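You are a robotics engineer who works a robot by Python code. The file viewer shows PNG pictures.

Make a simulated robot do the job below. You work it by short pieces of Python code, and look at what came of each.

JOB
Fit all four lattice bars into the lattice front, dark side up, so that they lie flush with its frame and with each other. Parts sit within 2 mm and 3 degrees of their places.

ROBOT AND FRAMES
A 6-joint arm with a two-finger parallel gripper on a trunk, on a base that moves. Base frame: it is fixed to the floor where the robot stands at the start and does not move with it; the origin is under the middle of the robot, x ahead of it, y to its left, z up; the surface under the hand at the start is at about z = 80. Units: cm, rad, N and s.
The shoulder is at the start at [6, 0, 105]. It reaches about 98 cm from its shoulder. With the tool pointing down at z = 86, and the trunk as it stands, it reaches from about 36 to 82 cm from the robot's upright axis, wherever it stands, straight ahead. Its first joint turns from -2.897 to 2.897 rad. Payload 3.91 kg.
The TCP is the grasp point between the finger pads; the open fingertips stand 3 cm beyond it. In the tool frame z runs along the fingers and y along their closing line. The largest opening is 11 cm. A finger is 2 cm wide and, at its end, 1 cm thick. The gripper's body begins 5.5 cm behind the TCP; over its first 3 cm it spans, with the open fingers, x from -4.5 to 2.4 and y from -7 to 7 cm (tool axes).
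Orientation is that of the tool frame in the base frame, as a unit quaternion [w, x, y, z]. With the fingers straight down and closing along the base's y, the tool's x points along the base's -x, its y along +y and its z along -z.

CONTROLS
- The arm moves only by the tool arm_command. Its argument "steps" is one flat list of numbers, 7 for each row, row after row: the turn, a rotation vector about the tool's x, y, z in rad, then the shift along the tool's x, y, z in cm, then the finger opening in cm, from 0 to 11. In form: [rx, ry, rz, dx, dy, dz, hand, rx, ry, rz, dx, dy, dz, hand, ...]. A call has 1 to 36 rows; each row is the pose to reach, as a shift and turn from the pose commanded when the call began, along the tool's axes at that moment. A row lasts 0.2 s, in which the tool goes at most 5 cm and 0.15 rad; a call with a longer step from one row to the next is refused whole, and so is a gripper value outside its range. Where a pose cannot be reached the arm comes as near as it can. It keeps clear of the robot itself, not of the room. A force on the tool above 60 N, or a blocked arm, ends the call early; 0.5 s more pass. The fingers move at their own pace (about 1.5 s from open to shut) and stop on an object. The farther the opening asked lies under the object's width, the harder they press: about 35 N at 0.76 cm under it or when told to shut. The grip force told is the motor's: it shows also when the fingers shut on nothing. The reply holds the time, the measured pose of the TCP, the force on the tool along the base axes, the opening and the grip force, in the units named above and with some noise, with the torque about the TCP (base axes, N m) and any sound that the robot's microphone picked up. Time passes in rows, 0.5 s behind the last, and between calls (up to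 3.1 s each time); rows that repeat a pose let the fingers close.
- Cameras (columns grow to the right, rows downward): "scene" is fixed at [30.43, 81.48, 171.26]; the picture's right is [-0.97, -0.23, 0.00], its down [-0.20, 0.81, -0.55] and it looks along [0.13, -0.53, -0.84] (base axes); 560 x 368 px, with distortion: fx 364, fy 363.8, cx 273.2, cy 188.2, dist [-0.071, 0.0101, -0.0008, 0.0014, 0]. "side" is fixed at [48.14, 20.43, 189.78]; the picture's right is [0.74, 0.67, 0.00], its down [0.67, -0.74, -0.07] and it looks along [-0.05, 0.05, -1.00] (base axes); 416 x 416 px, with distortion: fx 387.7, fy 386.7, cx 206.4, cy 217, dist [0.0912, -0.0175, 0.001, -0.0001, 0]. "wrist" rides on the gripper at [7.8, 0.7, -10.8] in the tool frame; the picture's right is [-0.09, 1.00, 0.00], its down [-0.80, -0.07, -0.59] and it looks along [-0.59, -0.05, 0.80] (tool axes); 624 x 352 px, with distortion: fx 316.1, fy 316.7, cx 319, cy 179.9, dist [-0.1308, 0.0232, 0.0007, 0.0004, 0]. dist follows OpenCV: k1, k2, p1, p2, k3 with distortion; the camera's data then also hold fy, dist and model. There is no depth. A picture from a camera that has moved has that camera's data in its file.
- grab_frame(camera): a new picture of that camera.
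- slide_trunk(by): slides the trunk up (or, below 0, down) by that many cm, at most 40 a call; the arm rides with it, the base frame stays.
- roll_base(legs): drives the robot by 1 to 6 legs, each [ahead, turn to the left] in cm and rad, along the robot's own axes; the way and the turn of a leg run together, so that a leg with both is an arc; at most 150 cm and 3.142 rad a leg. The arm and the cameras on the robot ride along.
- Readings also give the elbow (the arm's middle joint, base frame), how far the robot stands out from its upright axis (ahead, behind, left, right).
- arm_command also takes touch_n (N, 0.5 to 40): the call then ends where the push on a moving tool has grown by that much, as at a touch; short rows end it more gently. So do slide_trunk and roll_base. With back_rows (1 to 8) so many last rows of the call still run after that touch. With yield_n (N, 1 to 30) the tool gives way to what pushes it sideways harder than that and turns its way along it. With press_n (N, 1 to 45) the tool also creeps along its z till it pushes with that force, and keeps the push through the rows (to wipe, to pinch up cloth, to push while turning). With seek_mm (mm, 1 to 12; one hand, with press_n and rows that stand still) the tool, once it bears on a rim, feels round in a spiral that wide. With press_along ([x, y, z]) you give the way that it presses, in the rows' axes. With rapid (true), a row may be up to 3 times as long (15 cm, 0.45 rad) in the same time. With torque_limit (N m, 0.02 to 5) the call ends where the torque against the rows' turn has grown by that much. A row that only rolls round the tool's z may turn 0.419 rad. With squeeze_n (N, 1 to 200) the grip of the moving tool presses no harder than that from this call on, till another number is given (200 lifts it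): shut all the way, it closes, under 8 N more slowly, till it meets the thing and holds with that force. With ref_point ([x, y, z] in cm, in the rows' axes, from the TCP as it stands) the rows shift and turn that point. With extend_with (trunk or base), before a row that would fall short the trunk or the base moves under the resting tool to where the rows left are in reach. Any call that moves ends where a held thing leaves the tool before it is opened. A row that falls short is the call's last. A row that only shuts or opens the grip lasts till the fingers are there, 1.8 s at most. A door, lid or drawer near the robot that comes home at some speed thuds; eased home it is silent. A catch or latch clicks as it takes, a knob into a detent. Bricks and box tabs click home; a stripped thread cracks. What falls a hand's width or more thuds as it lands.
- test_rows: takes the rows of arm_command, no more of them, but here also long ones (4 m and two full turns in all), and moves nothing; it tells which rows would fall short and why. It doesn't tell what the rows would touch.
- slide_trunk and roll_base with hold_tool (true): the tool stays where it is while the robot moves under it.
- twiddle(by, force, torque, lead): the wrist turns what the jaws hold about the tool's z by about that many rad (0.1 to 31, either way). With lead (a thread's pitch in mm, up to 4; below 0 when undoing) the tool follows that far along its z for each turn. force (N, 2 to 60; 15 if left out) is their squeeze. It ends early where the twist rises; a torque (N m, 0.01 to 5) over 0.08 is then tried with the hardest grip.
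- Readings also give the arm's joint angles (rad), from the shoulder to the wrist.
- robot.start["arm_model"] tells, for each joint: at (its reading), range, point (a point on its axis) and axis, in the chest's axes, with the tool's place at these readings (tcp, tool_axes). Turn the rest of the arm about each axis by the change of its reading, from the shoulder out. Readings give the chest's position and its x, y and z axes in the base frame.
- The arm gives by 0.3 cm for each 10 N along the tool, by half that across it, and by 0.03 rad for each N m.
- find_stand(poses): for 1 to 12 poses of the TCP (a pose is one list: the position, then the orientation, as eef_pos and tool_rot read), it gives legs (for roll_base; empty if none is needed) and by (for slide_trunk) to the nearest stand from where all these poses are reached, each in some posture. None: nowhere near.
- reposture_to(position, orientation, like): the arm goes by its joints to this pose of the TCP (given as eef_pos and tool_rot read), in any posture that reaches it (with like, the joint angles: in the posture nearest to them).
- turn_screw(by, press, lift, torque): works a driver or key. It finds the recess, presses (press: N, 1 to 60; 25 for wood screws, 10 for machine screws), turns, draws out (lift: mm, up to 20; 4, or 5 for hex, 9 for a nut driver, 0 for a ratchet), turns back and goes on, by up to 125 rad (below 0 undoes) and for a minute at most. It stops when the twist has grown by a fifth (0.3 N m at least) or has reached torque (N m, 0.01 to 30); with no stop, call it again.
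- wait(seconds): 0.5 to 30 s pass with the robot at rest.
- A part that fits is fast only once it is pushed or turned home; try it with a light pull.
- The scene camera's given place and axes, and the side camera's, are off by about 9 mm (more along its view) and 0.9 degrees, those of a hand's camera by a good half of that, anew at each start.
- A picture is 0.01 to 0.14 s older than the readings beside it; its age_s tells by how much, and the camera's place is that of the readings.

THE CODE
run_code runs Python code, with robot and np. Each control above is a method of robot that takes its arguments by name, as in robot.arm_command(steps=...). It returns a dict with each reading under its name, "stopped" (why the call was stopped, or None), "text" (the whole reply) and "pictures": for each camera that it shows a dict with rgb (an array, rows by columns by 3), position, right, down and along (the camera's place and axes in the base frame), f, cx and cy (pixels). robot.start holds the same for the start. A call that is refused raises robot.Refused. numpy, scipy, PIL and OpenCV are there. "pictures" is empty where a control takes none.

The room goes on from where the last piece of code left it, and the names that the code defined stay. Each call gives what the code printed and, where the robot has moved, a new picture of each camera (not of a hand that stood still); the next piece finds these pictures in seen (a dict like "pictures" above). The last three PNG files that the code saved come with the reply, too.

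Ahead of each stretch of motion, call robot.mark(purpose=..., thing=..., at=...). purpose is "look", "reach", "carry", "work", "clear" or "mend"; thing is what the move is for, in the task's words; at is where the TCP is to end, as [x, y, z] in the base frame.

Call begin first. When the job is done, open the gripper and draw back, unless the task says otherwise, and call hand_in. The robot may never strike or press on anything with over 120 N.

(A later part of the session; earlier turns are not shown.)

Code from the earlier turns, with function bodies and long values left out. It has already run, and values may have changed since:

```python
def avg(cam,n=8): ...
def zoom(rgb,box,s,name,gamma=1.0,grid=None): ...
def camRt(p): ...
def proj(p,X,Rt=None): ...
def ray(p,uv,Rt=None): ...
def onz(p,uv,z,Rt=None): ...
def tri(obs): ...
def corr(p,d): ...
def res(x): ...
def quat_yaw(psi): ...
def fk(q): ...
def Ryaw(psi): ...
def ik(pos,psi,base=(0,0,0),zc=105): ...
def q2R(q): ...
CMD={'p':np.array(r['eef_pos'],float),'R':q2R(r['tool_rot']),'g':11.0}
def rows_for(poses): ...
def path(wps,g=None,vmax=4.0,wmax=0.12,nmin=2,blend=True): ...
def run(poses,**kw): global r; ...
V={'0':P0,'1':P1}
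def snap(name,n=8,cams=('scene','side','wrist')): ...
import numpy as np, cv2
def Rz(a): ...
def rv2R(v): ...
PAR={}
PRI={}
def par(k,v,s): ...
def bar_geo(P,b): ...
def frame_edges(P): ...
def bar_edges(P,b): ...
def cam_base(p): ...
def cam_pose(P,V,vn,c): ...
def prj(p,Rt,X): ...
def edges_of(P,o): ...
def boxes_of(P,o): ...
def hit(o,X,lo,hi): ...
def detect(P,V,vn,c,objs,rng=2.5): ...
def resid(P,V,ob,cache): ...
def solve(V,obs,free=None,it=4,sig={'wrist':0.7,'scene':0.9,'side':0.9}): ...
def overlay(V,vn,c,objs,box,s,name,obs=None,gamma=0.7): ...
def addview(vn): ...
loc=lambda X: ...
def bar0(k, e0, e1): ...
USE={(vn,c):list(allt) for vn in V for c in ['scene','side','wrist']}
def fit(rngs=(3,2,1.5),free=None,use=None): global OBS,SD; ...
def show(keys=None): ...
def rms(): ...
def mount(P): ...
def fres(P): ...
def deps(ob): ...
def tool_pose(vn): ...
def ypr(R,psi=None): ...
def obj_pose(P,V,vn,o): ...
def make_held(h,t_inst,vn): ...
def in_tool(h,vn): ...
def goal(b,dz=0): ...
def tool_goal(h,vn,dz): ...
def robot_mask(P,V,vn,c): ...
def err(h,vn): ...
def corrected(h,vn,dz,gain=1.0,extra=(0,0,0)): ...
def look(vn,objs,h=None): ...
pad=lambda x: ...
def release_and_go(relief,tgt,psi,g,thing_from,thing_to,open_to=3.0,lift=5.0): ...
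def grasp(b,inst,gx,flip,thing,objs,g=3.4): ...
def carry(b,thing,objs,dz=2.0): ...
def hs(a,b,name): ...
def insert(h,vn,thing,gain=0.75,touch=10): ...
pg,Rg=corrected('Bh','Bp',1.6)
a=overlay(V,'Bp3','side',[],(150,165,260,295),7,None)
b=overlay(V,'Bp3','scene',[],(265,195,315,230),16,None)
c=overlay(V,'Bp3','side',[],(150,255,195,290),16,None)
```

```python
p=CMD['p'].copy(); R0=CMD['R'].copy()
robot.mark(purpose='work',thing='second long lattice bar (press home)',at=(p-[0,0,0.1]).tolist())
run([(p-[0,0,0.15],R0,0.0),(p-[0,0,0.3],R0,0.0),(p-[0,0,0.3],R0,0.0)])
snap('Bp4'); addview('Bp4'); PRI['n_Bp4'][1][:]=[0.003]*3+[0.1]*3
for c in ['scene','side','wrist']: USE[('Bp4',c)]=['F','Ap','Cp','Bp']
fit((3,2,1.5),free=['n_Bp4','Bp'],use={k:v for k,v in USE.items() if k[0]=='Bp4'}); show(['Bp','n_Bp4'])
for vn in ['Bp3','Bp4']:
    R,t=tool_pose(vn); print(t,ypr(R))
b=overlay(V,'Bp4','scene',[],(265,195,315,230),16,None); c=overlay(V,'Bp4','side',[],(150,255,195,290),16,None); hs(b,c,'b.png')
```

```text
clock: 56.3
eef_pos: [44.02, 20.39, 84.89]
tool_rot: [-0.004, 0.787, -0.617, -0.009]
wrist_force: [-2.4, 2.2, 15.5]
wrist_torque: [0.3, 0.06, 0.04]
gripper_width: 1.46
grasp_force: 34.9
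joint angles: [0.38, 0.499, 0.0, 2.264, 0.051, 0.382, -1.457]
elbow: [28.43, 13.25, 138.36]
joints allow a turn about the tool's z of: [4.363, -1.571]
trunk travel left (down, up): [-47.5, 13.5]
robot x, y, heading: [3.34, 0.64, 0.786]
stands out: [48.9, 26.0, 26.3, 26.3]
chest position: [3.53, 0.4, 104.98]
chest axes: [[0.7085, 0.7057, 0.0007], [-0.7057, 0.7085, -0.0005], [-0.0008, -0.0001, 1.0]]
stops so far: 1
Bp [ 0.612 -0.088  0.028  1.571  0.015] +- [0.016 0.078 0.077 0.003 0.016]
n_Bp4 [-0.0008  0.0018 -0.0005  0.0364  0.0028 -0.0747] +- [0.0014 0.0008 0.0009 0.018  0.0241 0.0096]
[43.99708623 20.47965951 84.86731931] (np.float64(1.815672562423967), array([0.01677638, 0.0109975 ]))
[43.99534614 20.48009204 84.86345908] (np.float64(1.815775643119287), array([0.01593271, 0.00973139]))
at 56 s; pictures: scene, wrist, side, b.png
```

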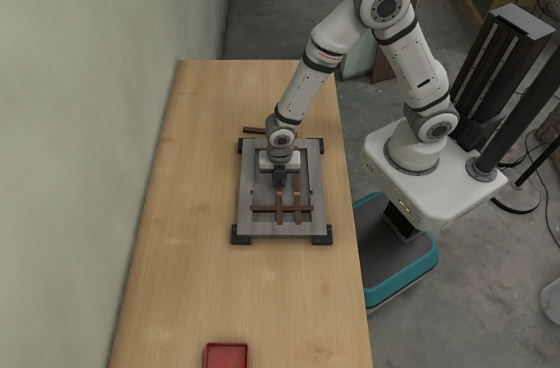

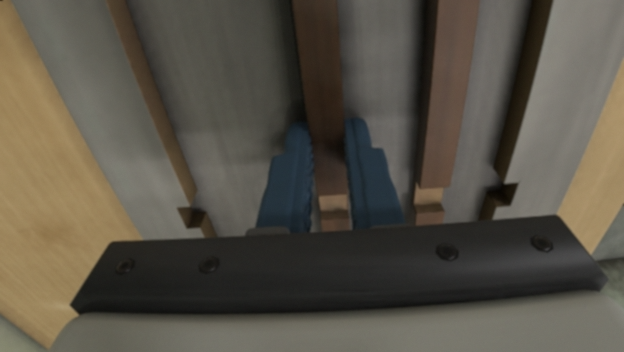

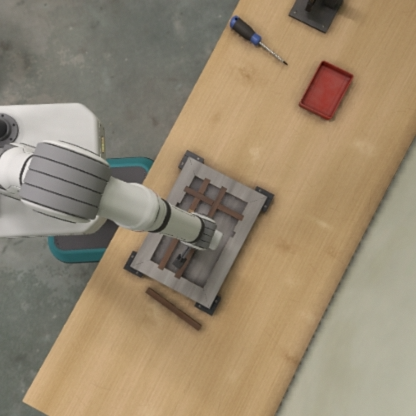

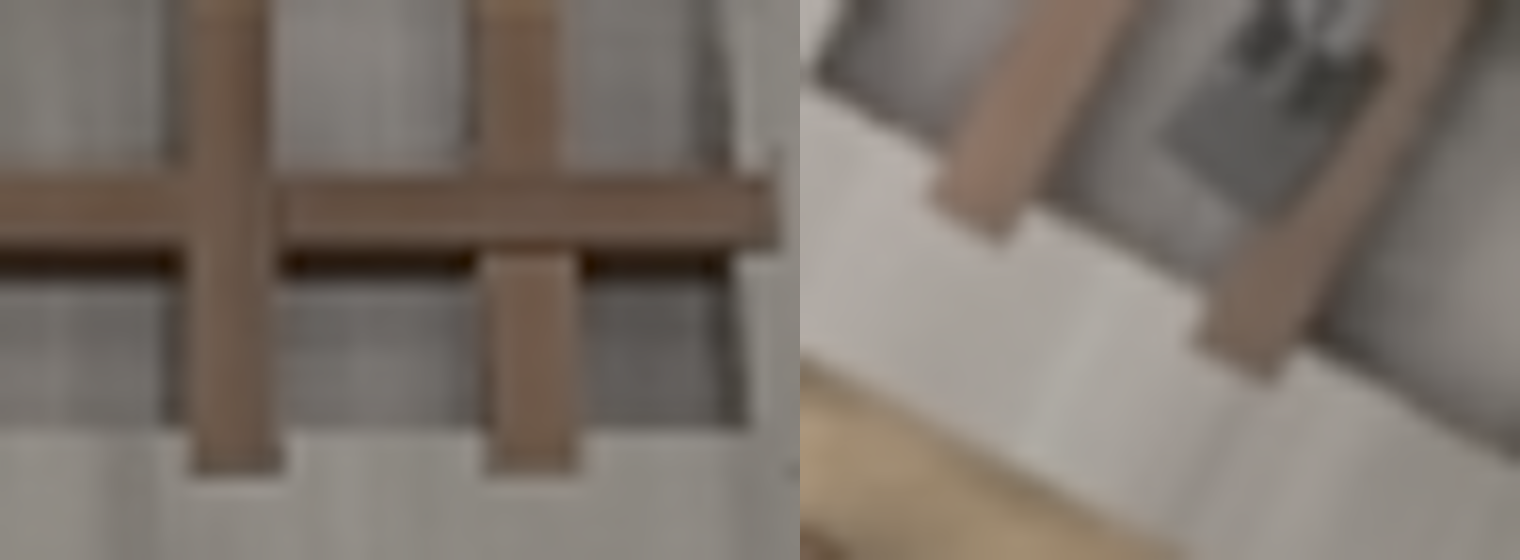

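```python
del USE[('Bp4','scene')],USE[('Bp4','side')],USE[('Bp4','wrist')]
x,y,a=PAR['Dt']; gx=-2.0; tgt=np.array([x+gx*np.cos(a),y+gx*np.sin(a),93.5]); print(tgt,a)
release_and_go(0.42,tgt,a,4.0,'second long lattice bar','short lattice bar with both notches down')
snap('Dpre'); addview('Dpre')
for c in ['scene','side','wrist']: USE[('Dpre',c)]=['F','Ap','Cp','Bp','Dt']
_=overlay(V,'Dpre','wrist',['F','Dt','Ap','Bp'],(0,0,624,250),2.5,'a.png')
zoom(V['Dpre']['wrist']['rgb'],(384,0,624,160),6,'b.png',0.7,20);
```

```text
[50.40280756 -0.59288285 93.5       ] 0.10846601365537206
clock: 58.0
eef_pos: [44.12, 20.45, 89.9]
tool_rot: [-0.001, 0.787, -0.617, -0.005]
wrist_force: [0.3, -0.5, -0.4]
wrist_torque: [-0.01, 0.02, -0.03]
gripper_width: 2.97
grasp_force: 0.0
joint angles: [0.377, 0.375, 0.0, 2.253, 0.021, 0.517, -1.424]
elbow: [24.45, 11.43, 140.77]
joints allow a turn about the tool's z of: [4.363, -1.571]
trunk travel left (down, up): [-47.5, 13.5]
robot x, y, heading: [3.35, 0.64, 0.786]
stands out: [48.9, 26.0, 26.3, 26.3]
chest position: [3.6, 0.33, 105.06]
chest axes: [[0.7085, 0.7057, -0.0005], [-0.7057, 0.7085, 0.0001], [0.0004, 0.0003, 1.0]]
stops so far: 1
clock: 62.1
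eef_pos: [50.4, -0.54, 93.47]
tool_rot: [0.0, -0.055, 0.999, 0.001]
wrist_force: [-0.8, -0.2, 0.2]
wrist_torque: [-0.01, 0.02, 0.02]
gripper_width: 3.99
grasp_force: 0.1
joint angles: [0.906, 0.356, 0.0, 2.136, 0.003, 0.648, -0.234]
elbow: [25.07, 2.55, 141.01]
joints allow a turn about the tool's z of: [3.142, -2.793]
trunk travel left (down, up): [-47.5, 13.5]
robot x, y, heading: [3.34, 0.64, 0.786]
stands out: [38.4, 26.0, 26.3, 39.8]
chest position: [3.56, 0.3, 105.06]
chest axes: [[0.7085, 0.7057, -0.0001], [-0.7057, 0.7085, 0.0001], [0.0001, 0.0, 1.0]]
stops so far: 1
at 62 s; pictures: scene, wrist, side, a.png, b.png
```

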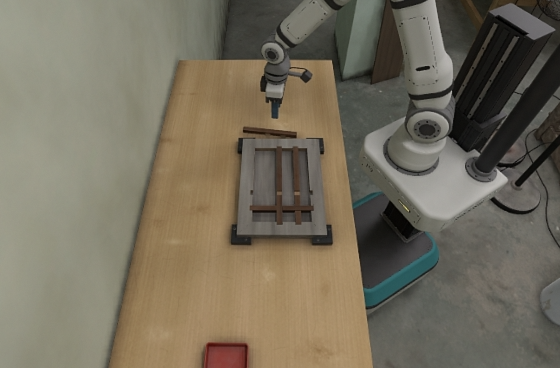

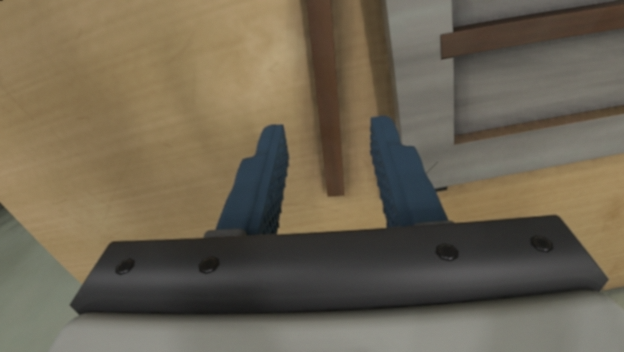

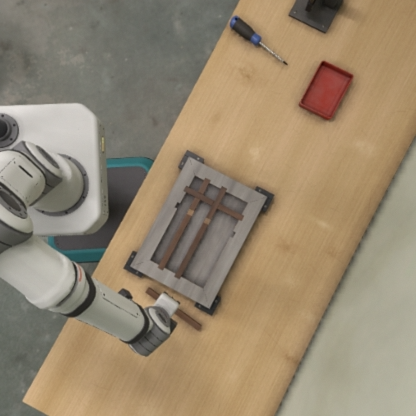

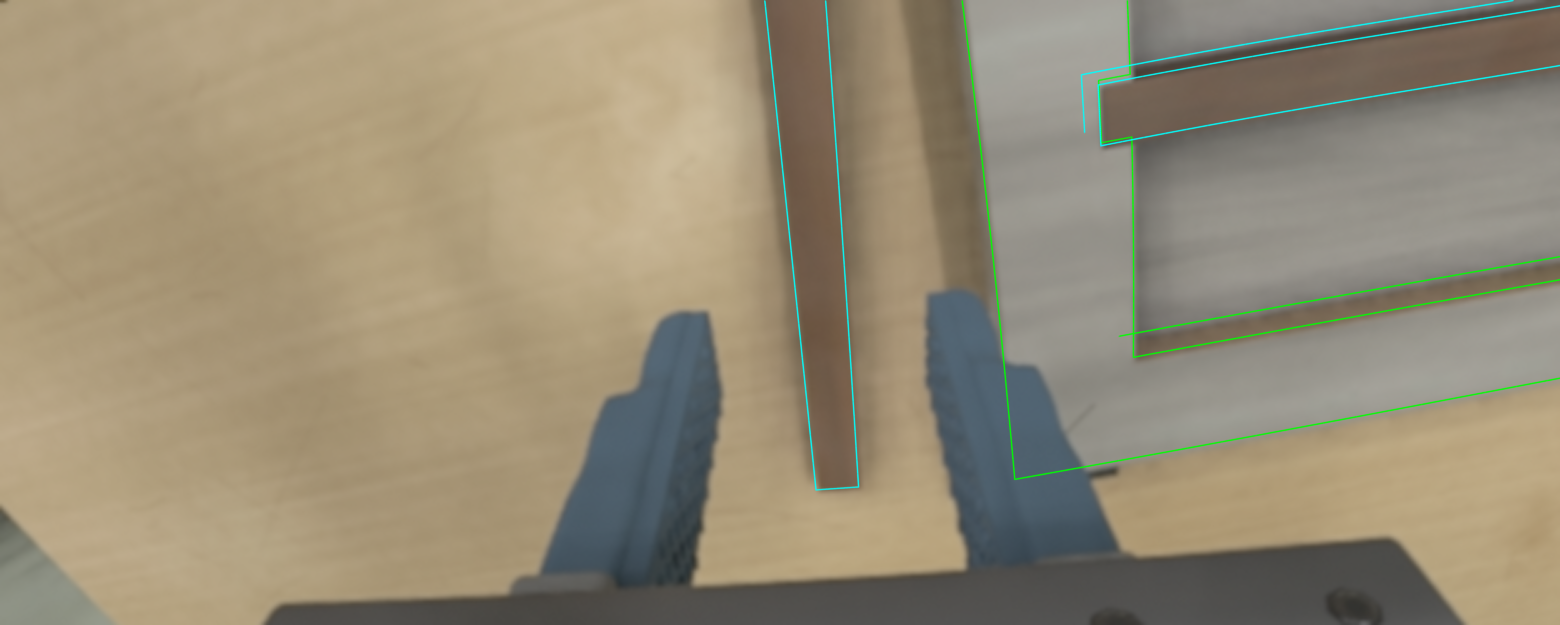

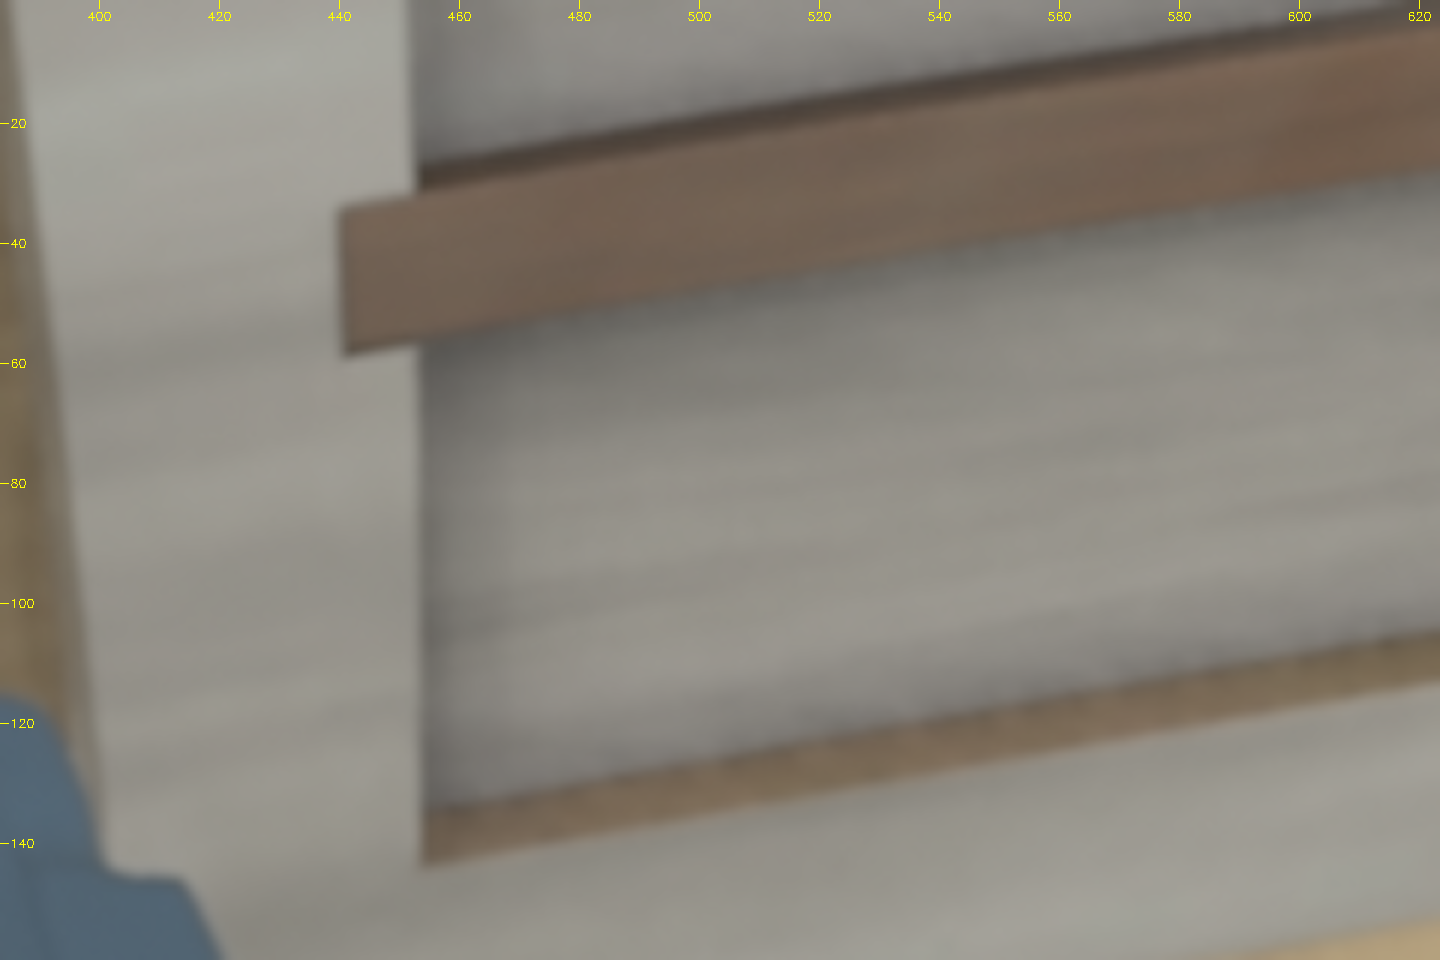

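```python
fit((4,),free=['n_Dpre'],use={k:v for k,v in USE.items() if k[0]=='Dpre'})
fit((2,1.5)); show(['F','FG','BG','Dt','Ap','Cp','Bp'])
ok=grasp('D','Dt',-2.0,False,'short lattice bar with both notches down',['F','Ap','Bp']); print(ok)
```

```text
F [43.4   20.342 83.091  0.247] +- [0.019 0.021 0.04  0.001]
FG [16.556 26.508 24.576 34.553 -4.568  0.592  8.774  3.574  1.63   0.823
  1.384] +- [0.014 0.026 0.021 0.03  0.014 0.008 0.014 0.012 0.006 0.004 0.008]
BG [28.164 18.127  1.583  1.382  1.631] +- [0.051 0.04  0.004 0.01  0.012]
Dt [52.397 -0.36   0.113] +- [0.046 0.037 0.002]
Ap [-4.614 -0.03  -0.022  1.571  0.005] +- [0.012 0.023 0.026 0.002 0.003]
Cp [ 4.800e-02  8.807e+00 -6.100e-02  5.000e-03 -2.000e-03] +- [0.129 0.028 0.056 0.005 0.009]
Bp [ 0.614 -0.069  0.008  1.571  0.016] +- [0.012 0.05  0.051 0.002 0.01 ]
clock: 64.0
eef_pos: [50.46, -0.49, 85.44]
tool_rot: [-0.002, -0.054, 0.999, 0.002]
wrist_force: [0.3, -0.3, 0.4]
wrist_torque: [0.0, 0.02, 0.04]
gripper_width: 3.41
grasp_force: 0.0
joint angles: [0.902, 0.529, 0.0, 2.164, 0.005, 0.452, -0.234]
elbow: [31.04, 1.96, 137.7]
joints allow a turn about the tool's z of: [3.142, -2.793]
trunk travel left (down, up): [-47.5, 13.5]
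robot x, y, heading: [3.34, 0.64, 0.786]
stands out: [38.4, 26.0, 26.3, 39.7]
chest position: [3.57, 0.3, 105.06]
chest axes: [[0.7085, 0.7057, -0.0001], [-0.7057, 0.7085, 0.0001], [0.0001, 0.0, 1.0]]
stops so far: 1
check 138 0.41131342653525393 [-0.001  0.002  0.     0.021  0.099  0.007]
clock: 65.5
eef_pos: [50.35, -0.64, 83.36]
tool_rot: [-0.002, -0.054, 0.999, 0.002]
wrist_force: [0.3, 0.5, 1.1]
wrist_torque: [-0.01, -0.01, 0.01]
gripper_width: 3.41
grasp_force: 0.1
joint angles: [0.906, 0.578, 0.0, 2.162, 0.005, 0.403, -0.236]
elbow: [32.78, 1.68, 136.65]
joints allow a turn about the tool's z of: [3.142, -2.793]
trunk travel left (down, up): [-47.5, 13.5]
robot x, y, heading: [3.34, 0.64, 0.786]
stands out: [38.3, 26.0, 26.3, 39.7]
chest position: [3.57, 0.3, 105.06]
chest axes: [[0.7085, 0.7057, 0.0], [-0.7057, 0.7085, 0.0001], [0.0001, -0.0001, 1.0]]
stops so far: 1
clock: 66.4
eef_pos: [50.36, -0.63, 83.34]
tool_rot: [-0.002, -0.054, 0.999, 0.002]
wrist_force: [-0.3, -0.1, -0.8]
mean force: [-0.07, 0.17, -0.22]
wrist_torque: [-0.01, 0.01, -0.01]
gripper_width: 1.47
grasp_force: 35.4
joint angles: [0.906, 0.579, 0.0, 2.162, 0.005, 0.403, -0.236]
elbow: [32.78, 1.68, 136.65]
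joints allow a turn about the tool's z of: [3.142, -2.793]
trunk travel left (down, up): [-47.5, 13.5]
robot x, y, heading: [3.35, 0.64, 0.786]
stands out: [38.3, 26.0, 26.3, 39.7]
chest position: [3.56, 0.31, 105.06]
chest axes: [[0.7085, 0.7057, -0.0001], [-0.7057, 0.7085, 0.0], [0.0001, 0.0, 1.0]]
stops so far: 1
True
at 66 s; pictures: scene, wrist, side, a.png, b.png
```

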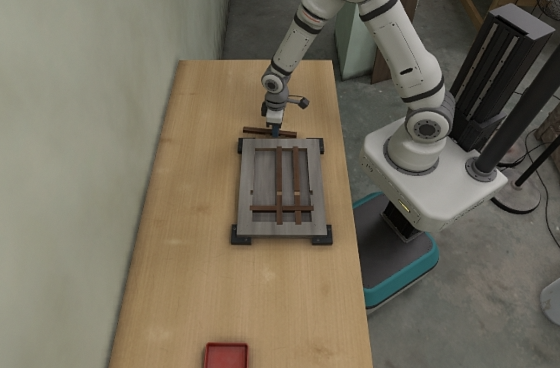

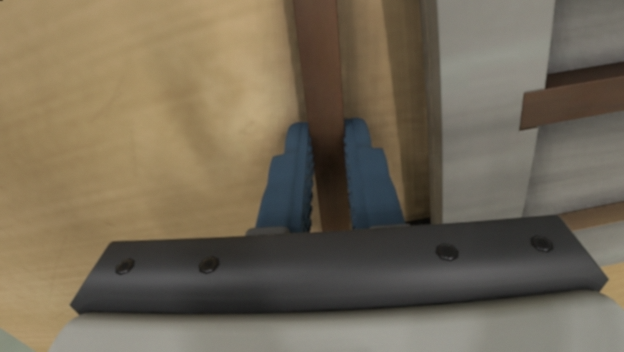

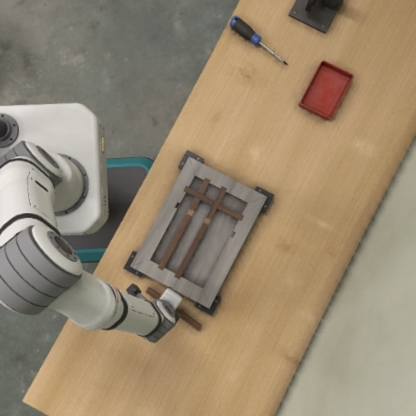

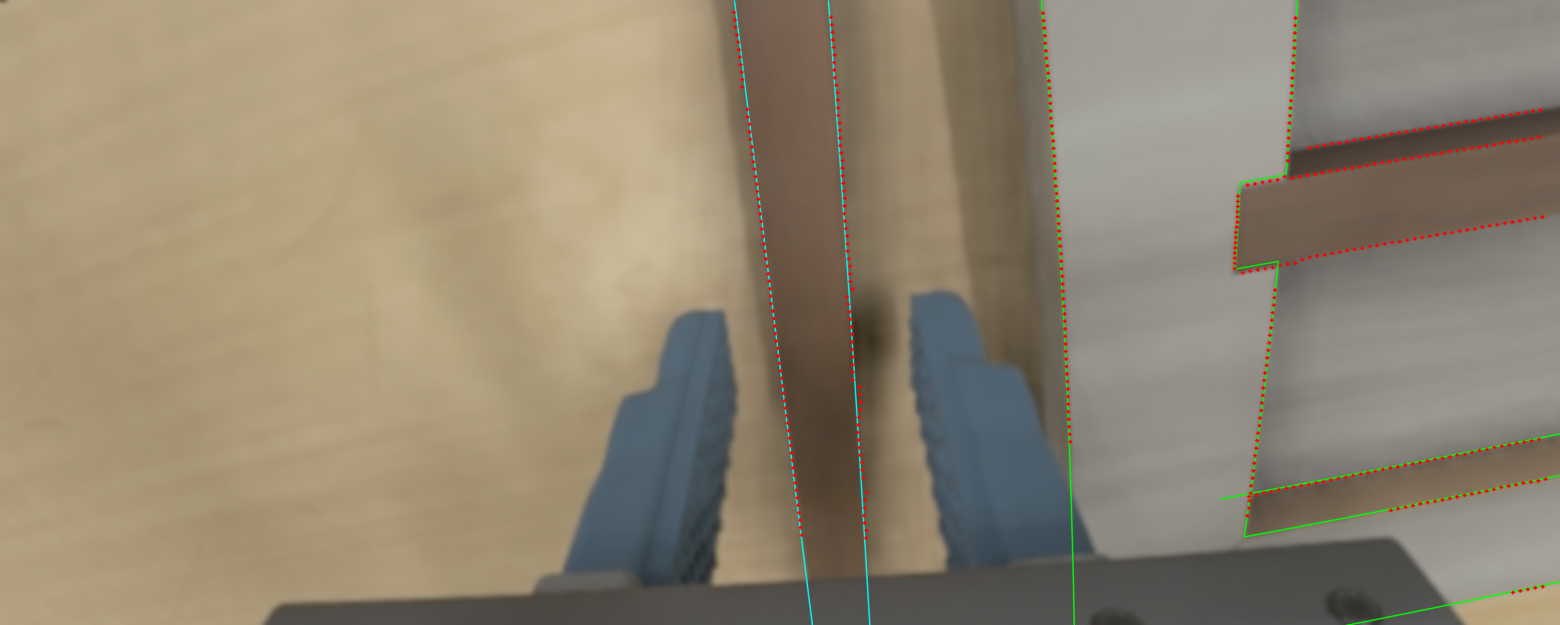

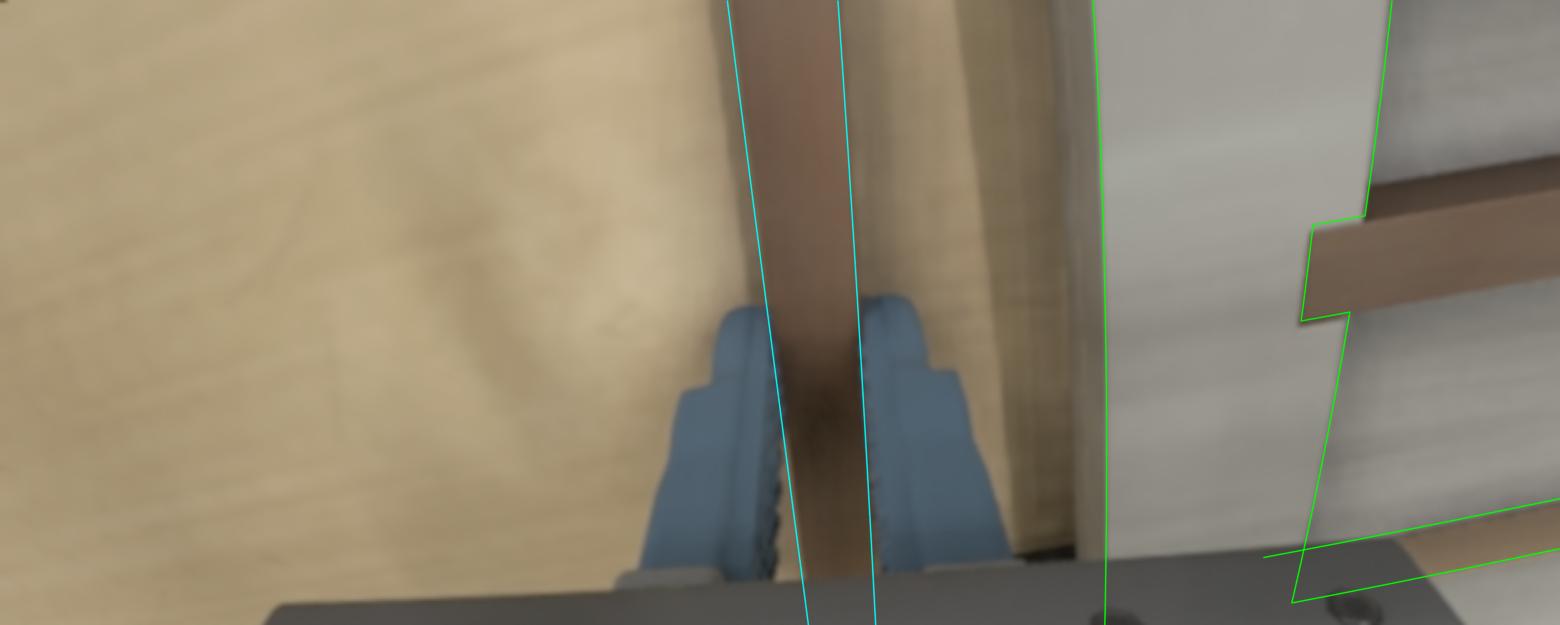

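```python
USE[('Dc','scene')]=['F','Ap','Bp','Cp']; USE[('Dc','side')]=['F','Ap','Bp','Cp']
fit((4,2),free=['n_Dc'],use={k:v for k,v in USE.items() if k[0]=='Dc'})
fit((2,1.5)); show(['F','FG','BG','Dt','Ap','Cp','Bp','n_Dc','n_Dg','n_Dpre'])
make_held('Dh','Dt','Dc'); PRI['Dh'][1][3]=0.05
_=overlay(V,'Dc','wrist',['F','Bp'],(500,50,624,150),10,'a.png')
zoom(V['Dc']['wrist']['rgb'],(500,50,624,150),10,'b.png',0.6,20)
a=overlay(V,'Dc','scene',[],(245,138,320,228),10,'c.png')
```

```text
F [43.413 20.333 83.098  0.247] +- [0.017 0.017 0.039 0.001]
FG [16.562 26.521 24.584 34.56  -4.567  0.596  8.779  3.578  1.63   0.822
  1.382] +- [0.013 0.022 0.019 0.025 0.014 0.008 0.013 0.012 0.006 0.004 0.007]
BG [28.173 18.139  1.585  1.38   1.631] +- [0.05  0.04  0.004 0.01  0.012]
Dt [52.431 -0.378  0.115] +- [0.041 0.029 0.002]
Ap [-4.616 -0.026 -0.026  1.571  0.005] +- [0.011 0.021 0.023 0.002 0.003]
Cp [ 4.600e-02  8.808e+00 -6.500e-02  5.000e-03 -3.000e-03] +- [0.129 0.026 0.052 0.005 0.008]
Bp [ 6.170e-01 -6.300e-02 -4.300e-02  1.571e+00 -1.000e-03] +- [0.01  0.035 0.036 0.002 0.004]
n_Dc [-0.0001  0.001  -0.0003 -0.051  -0.0331  0.0599] +- [0.0014 0.0013 0.0011 0.0361 0.0309 0.0298]
n_Dg [ 0.      0.001  -0.0002 -0.0189  0.0587  0.003 ] +- [0.0013 0.0013 0.001  0.0338 0.0311 0.0276]
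n_Dpre [-0.0008  0.0005  0.0004 -0.0529 -0.0594 -0.0039] +- [0.0012 0.0013 0.001  0.0394 0.036  0.0368]
at 66 s; pictures: a.png, b.png, c.png
```

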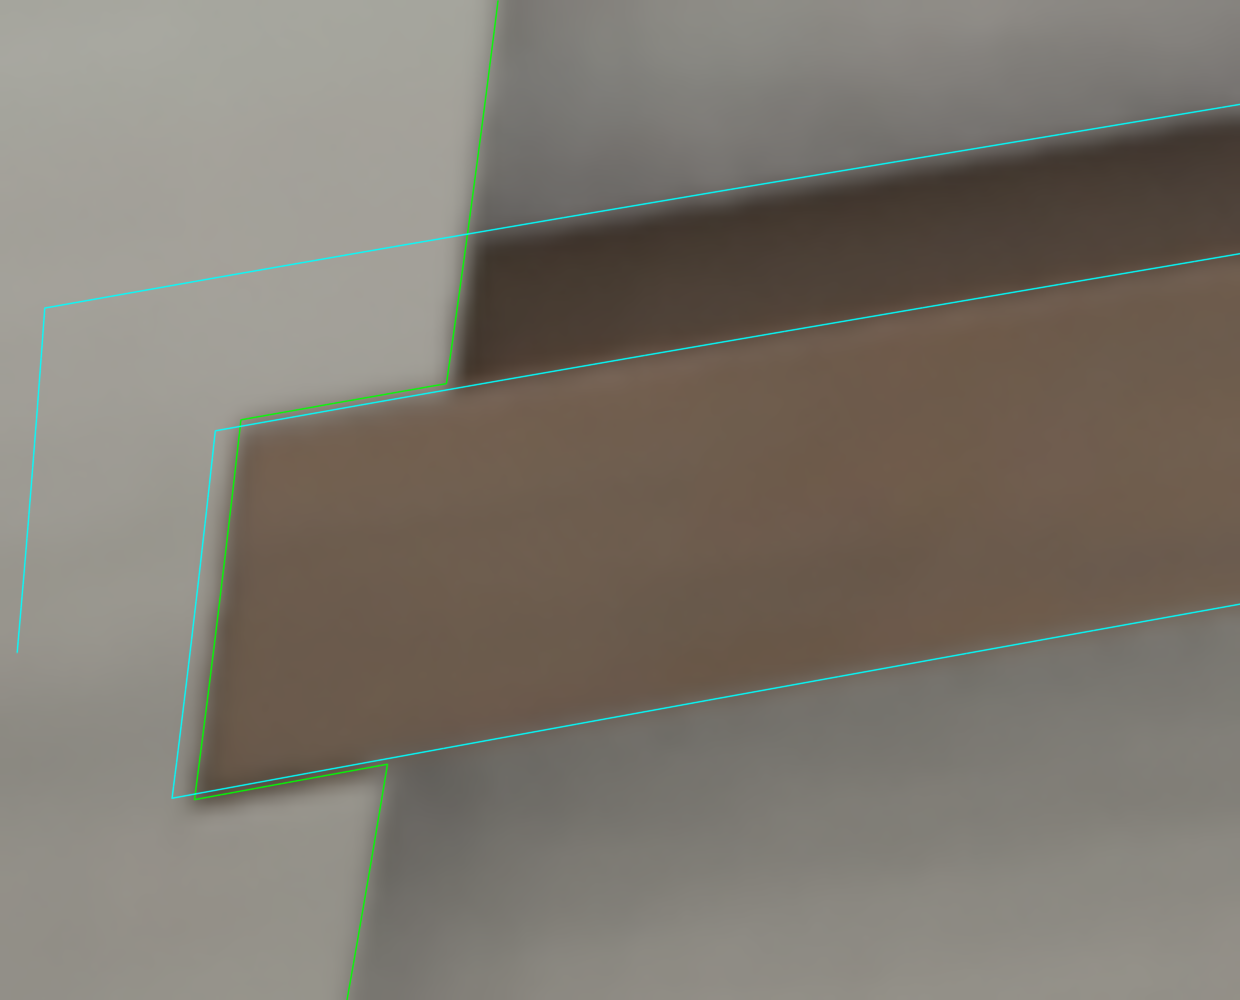

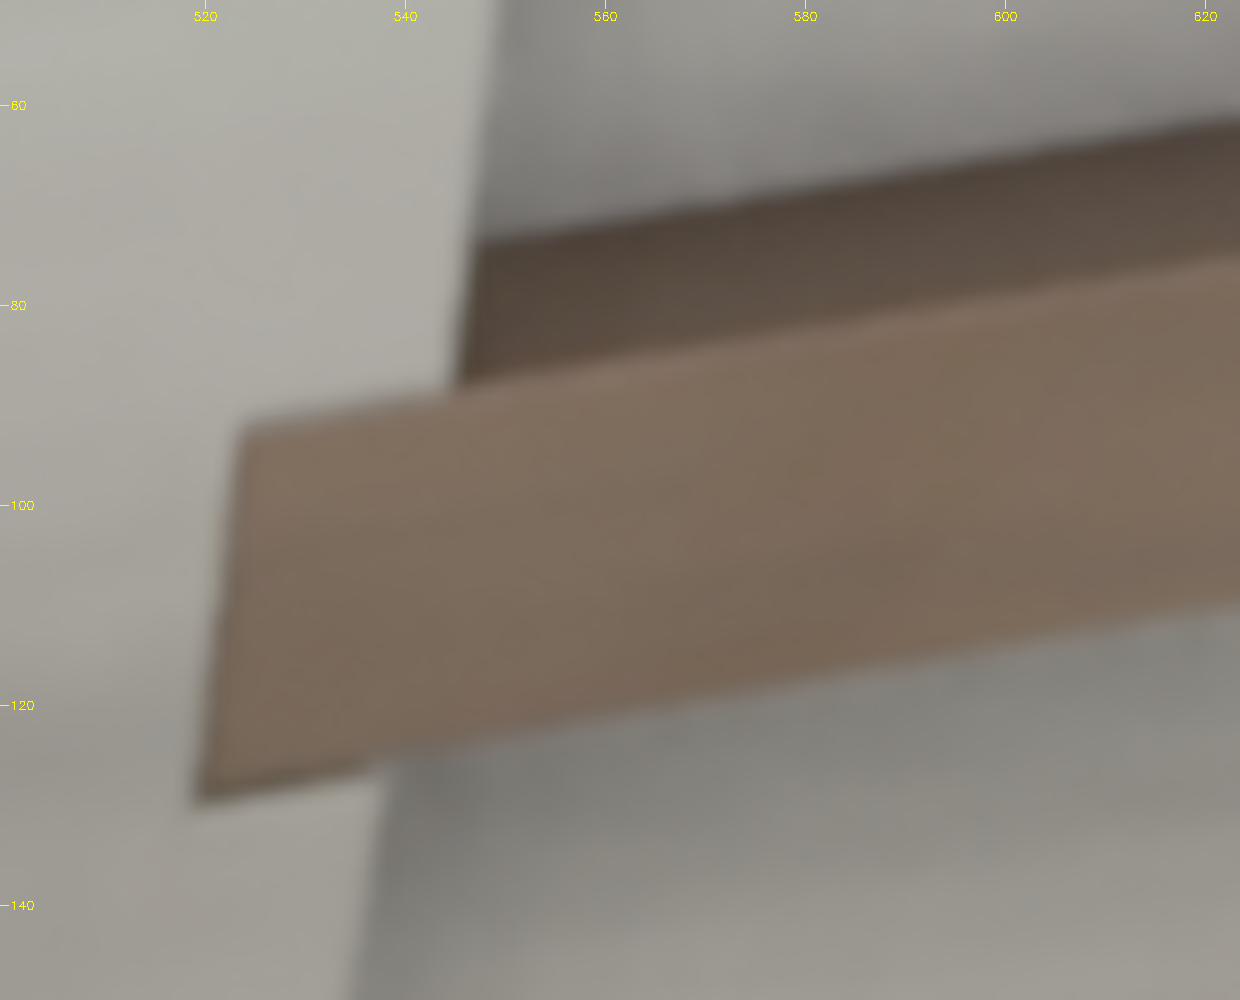

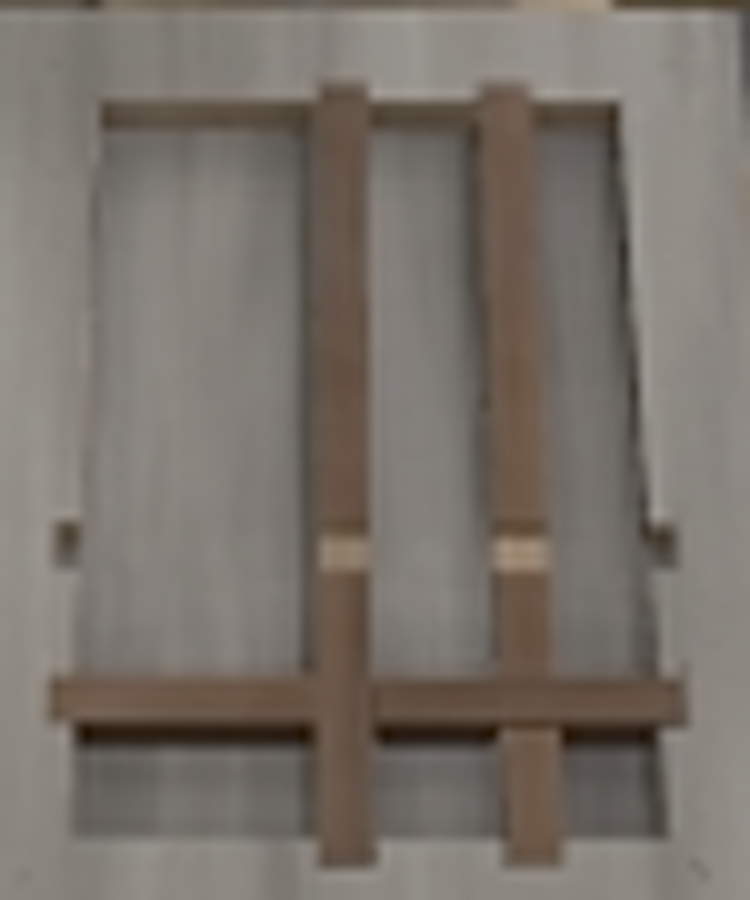

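```python
carry('D','short lattice bar with both notches down',['F','Ap','Bp'])
look('Dp',['F','Ap','Cp','Bp','Dh'],'Dh')
fit((1.5,)); err('Dh','Dp'); show(['F','FG','BG','Dh','Ap','Bp','Cp'])
_=overlay(V,'Dp','wrist',['F','Ap','Bp','Cp','Dh'],(0,0,624,250),2.5,'a.png',OBS)
a=overlay(V,'Dp','side',['F','Dh'],(160,170,260,260),7,None,OBS); b=overlay(V,'Dp','scene',['F','Dh'],(235,160,335,240),8,None,OBS)
hs(a,b,'b.png')
```

```text
[-0.     0.    -0.     0.     0.056  0.019]
[[-1.      0.0038  0.002 ]
 [ 0.0038  1.      0.0037]
 [-0.002   0.0037 -1.    ]] [-2.0097149   0.00646013  1.85962036]
[40.59305492 23.30590807 86.96161644] (np.float64(0.2435835484325711), array([0.00309868, 0.0028226 ]))
clock: 69.6
eef_pos: [40.65, 23.38, 86.98]
tool_rot: [0.0, -0.12, 0.993, 0.002]
wrist_force: [0.2, 0.1, -0.4]
wrist_torque: [0.0, 0.0, 0.0]
gripper_width: 1.47
grasp_force: 34.7
joint angles: [0.264, 0.417, 0.0, 2.32, 0.01, 0.405, 0.272]
elbow: [24.83, 14.41, 140.21]
joints allow a turn about the tool's z of: [2.618, -3.142]
trunk travel left (down, up): [-47.5, 13.5]
robot x, y, heading: [3.34, 0.64, 0.786]
stands out: [47.9, 26.0, 26.3, 26.3]
chest position: [3.58, 0.32, 105.07]
chest axes: [[0.7085, 0.7057, -0.0003], [-0.7057, 0.7085, 0.0001], [0.0003, 0.0002, 1.0]]
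stops so far: 1
tool [40.571 23.404 86.953] (np.float64(0.24049731615207923), array([0.00168299, 0.0001337 ])) cmd [40.593 23.306 86.962] (np.float64(0.2435835484325715), array([0.00309868, 0.0028226 ]))
[ 0.     -0.0003 -0.0007  0.0058  0.0476 -0.0099]
offset along,across,up [cm] [0.013 0.082 1.968] roll,pitch,yaw [-0.002  -0.003  -0.0035]
offset along,across,up [cm] [0.013 0.075 1.97 ] roll,pitch,yaw [-0.0018 -0.003  -0.0038]
F [43.416 20.333 83.1    0.248] +- [0.017 0.017 0.039 0.001]
FG [16.559 26.529 24.581 34.564 -4.567  0.595  8.782  3.582  1.629  0.823
  1.382] +- [0.013 0.021 0.019 0.025 0.014 0.008 0.013 0.011 0.006 0.004 0.007]
BG [28.175 18.143  1.585  1.379  1.63 ] +- [0.05  0.04  0.004 0.01  0.012]
Dh [ 0.    -0.    -0.001  0.006  0.048 -0.01 ] +- [0.003 0.003 0.002 0.046 0.014 0.043]
Ap [-4.619e+00 -2.600e-02 -3.100e-02  1.570e+00  4.000e-03] +- [0.007 0.015 0.014 0.001 0.002]
Bp [ 0.613 -0.059 -0.052  1.572 -0.002] +- [0.009 0.024 0.021 0.002 0.003]
Cp [ 4.400e-02  8.795e+00 -8.800e-02  3.000e-03 -4.000e-03] +- [0.129 0.015 0.03  0.003 0.006]
at 70 s; pictures: scene, wrist, side, a.png, b.png
```

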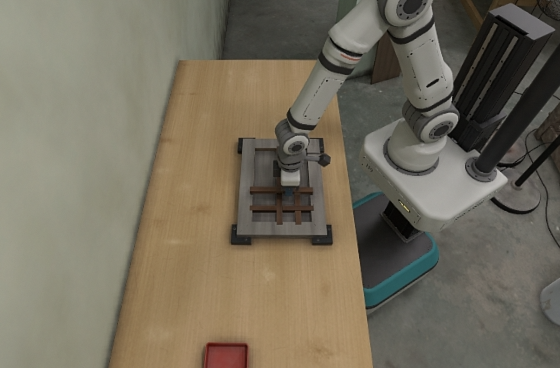

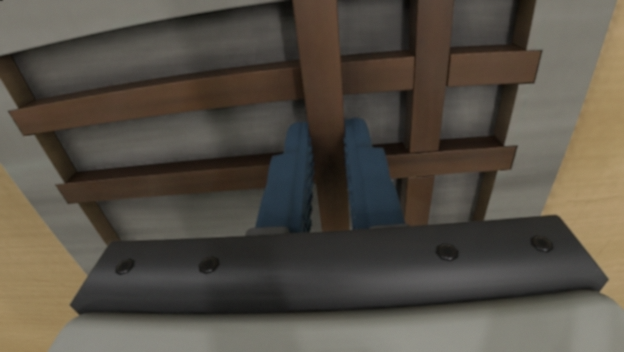

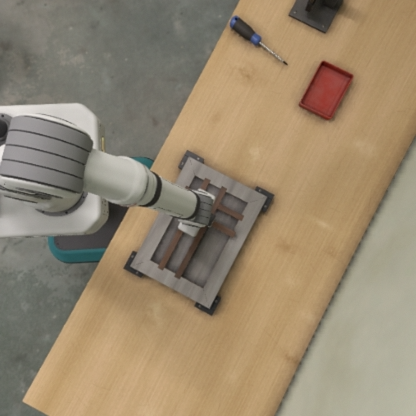

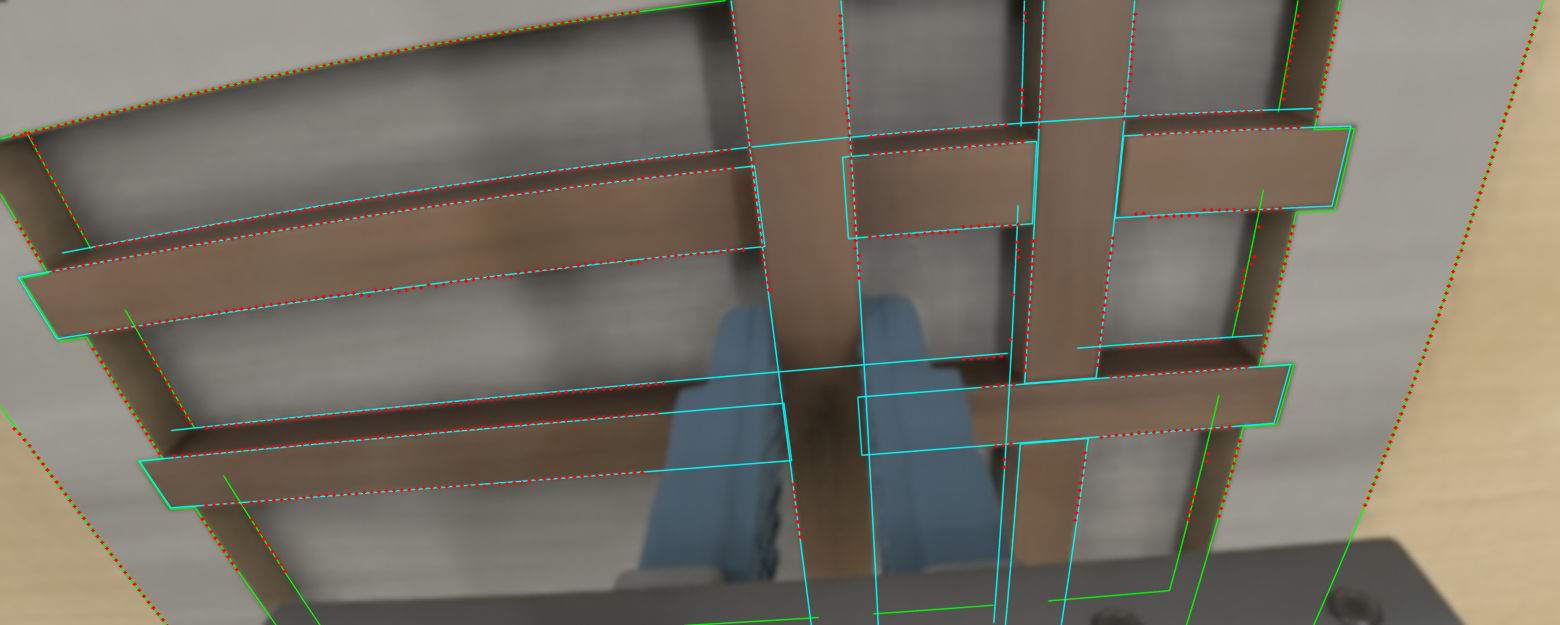

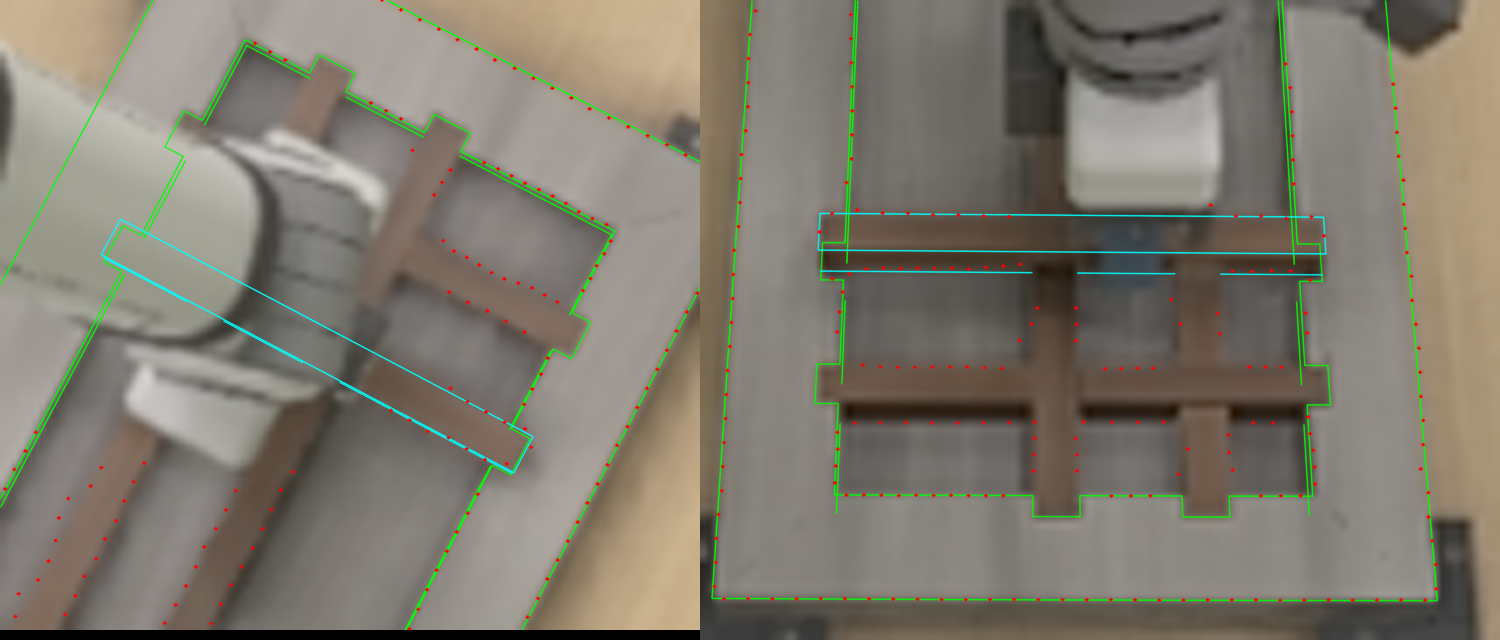

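```python
_goal=goal
def goal(b,dz=0):
    R,t=_goal(b,dz)
    return (R,t+R@np.array([-0.01,-0.025,0])) if b=='D' else (R,t)
pg,Rg=corrected('Dh','Dp',1.6); print(pg,ypr(Rg))
robot.mark(purpose='carry',thing='short lattice bar with both notches down',at=pg.tolist())
run(path([(pg,Rg)],vmax=1.0))
look('Dp2',['F','Ap','Cp','Bp','Dh'],'Dh')
fit((1.5,)); err('Dh','Dp2'); show(['Dh'])
```

```text
[40.60315183 23.19409888 86.59789453] (np.float64(0.24737713757850477), array([0.00411955, 0.0061535 ]))
clock: 70.4
eef_pos: [40.57, 23.28, 86.56]
tool_rot: [0.0, -0.123, 0.992, 0.002]
wrist_force: [0.6, 0.5, -0.8]
wrist_torque: [0.03, 0.04, -0.03]
gripper_width: 1.47
grasp_force: 35.0
joint angles: [0.267, 0.429, 0.0, 2.32, 0.01, 0.393, 0.26]
elbow: [25.17, 14.71, 139.84]
joints allow a turn about the tool's z of: [2.793, -3.142]
trunk travel left (down, up): [-47.5, 13.5]
robot x, y, heading: [3.35, 0.64, 0.786]
stands out: [47.8, 26.0, 26.3, 26.3]
chest position: [3.57, 0.31, 105.06]
chest axes: [[0.7085, 0.7057, -0.0002], [-0.7057, 0.7085, 0.0], [0.0001, 0.0001, 1.0]]
stops so far: 1
tool [40.596 23.33  86.547] (np.float64(0.24841720603108203), array([0.00135553, 0.0002108 ])) cmd [40.603 23.194 86.598] (np.float64(0.24737713757850496), array([0.00411955, 0.0061535 ]))
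[-0.     -0.0008 -0.0004  0.0045  0.0442 -0.0173]
offset along,across,up [cm] [0.027 0.038 1.548] roll,pitch,yaw [-0.0025 -0.0036  0.0046]
offset along,across,up [cm] [0.035 0.037 1.544] roll,pitch,yaw [-0.0024 -0.0038  0.0044]
Dh [-0.    -0.001 -0.     0.011  0.046 -0.023] +- [0.003 0.003 0.002 0.043 0.01  0.039]
at 70 s; pictures: scene, wrist, side
```

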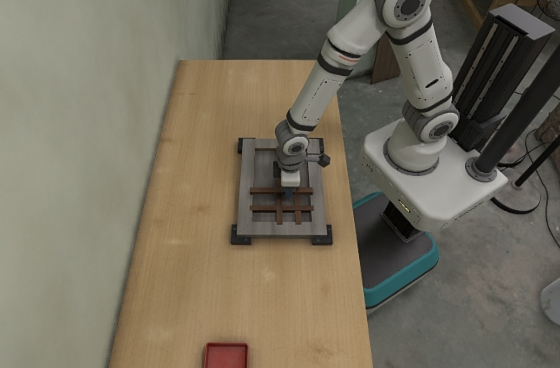

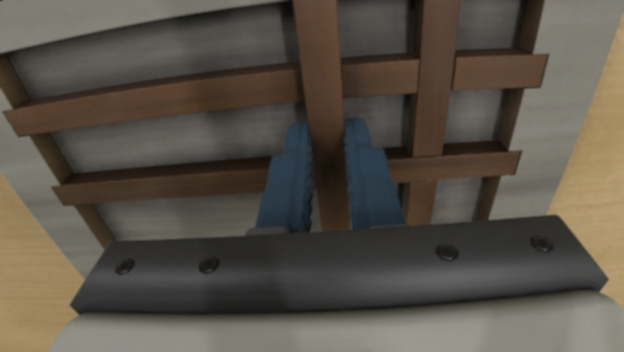

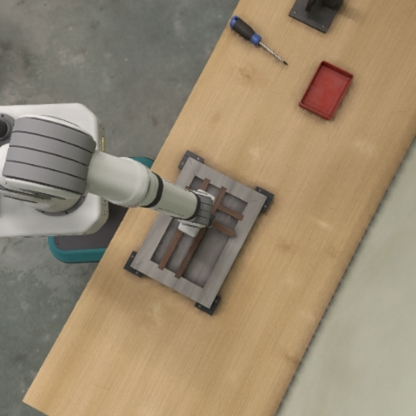

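```python
insert('Dh','Dp2','short lattice bar with both notches down',gain=0.55)
look('Dp3',['F','Ap','Cp','Bp','Dh'],'Dh')
a=overlay(V,'Dp3','side',[],(160,170,260,260),7,None); b=overlay(V,'Dp3','scene',[],(235,160,335,240),8,None)
hs(a,b,'b.png'); zoom(V['Dp3']['wrist']['rgb'],(0,0,624,250),2.5,'a.png',0.7);
```

```text
offset along,across,up [cm] [0.035 0.037 1.544] roll,pitch,yaw [-0.0024 -0.0038  0.0044]
clock: 72.4
eef_pos: [40.53, 23.23, 85.03]
tool_rot: [-0.002, -0.123, 0.992, 0.007]
wrist_force: [-0.3, 3.5, 8.4]
wrist_torque: [0.1, -0.28, -0.03]
gripper_width: 1.47
grasp_force: 35.3
joint angles: [0.272, 0.469, 0.0, 2.323, 0.042, 0.349, 0.223]
elbow: [26.69, 15.32, 139.13]
joints allow a turn about the tool's z of: [2.793, -3.142]
trunk travel left (down, up): [-47.5, 13.5]
robot x, y, heading: [3.35, 0.64, 0.786]
stands out: [47.7, 26.0, 26.3, 26.3]
chest position: [3.58, 0.35, 105.08]
chest axes: [[0.7085, 0.7057, 0.0002], [-0.7057, 0.7085, -0.0004], [-0.0004, 0.0001, 1.0]]
stops so far: 1
tool [40.544 23.264 84.987] (np.float64(0.24779652996871473), array([0.0118208 , 0.00504296])) cmd [40.593 23.173 84.808] (np.float64(0.2449528366739004), array([0.00491487, 0.00850661]))
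[ 0.     -0.001  -0.0046  0.      0.0204 -0.0245]
offset along,across,up [cm] [-0.047 -0.022 -0.02 ] roll,pitch,yaw [ 0.0088 -0.0018 -0.0001]
at 72 s; pictures: scene, wrist, side, b.png, a.png
```

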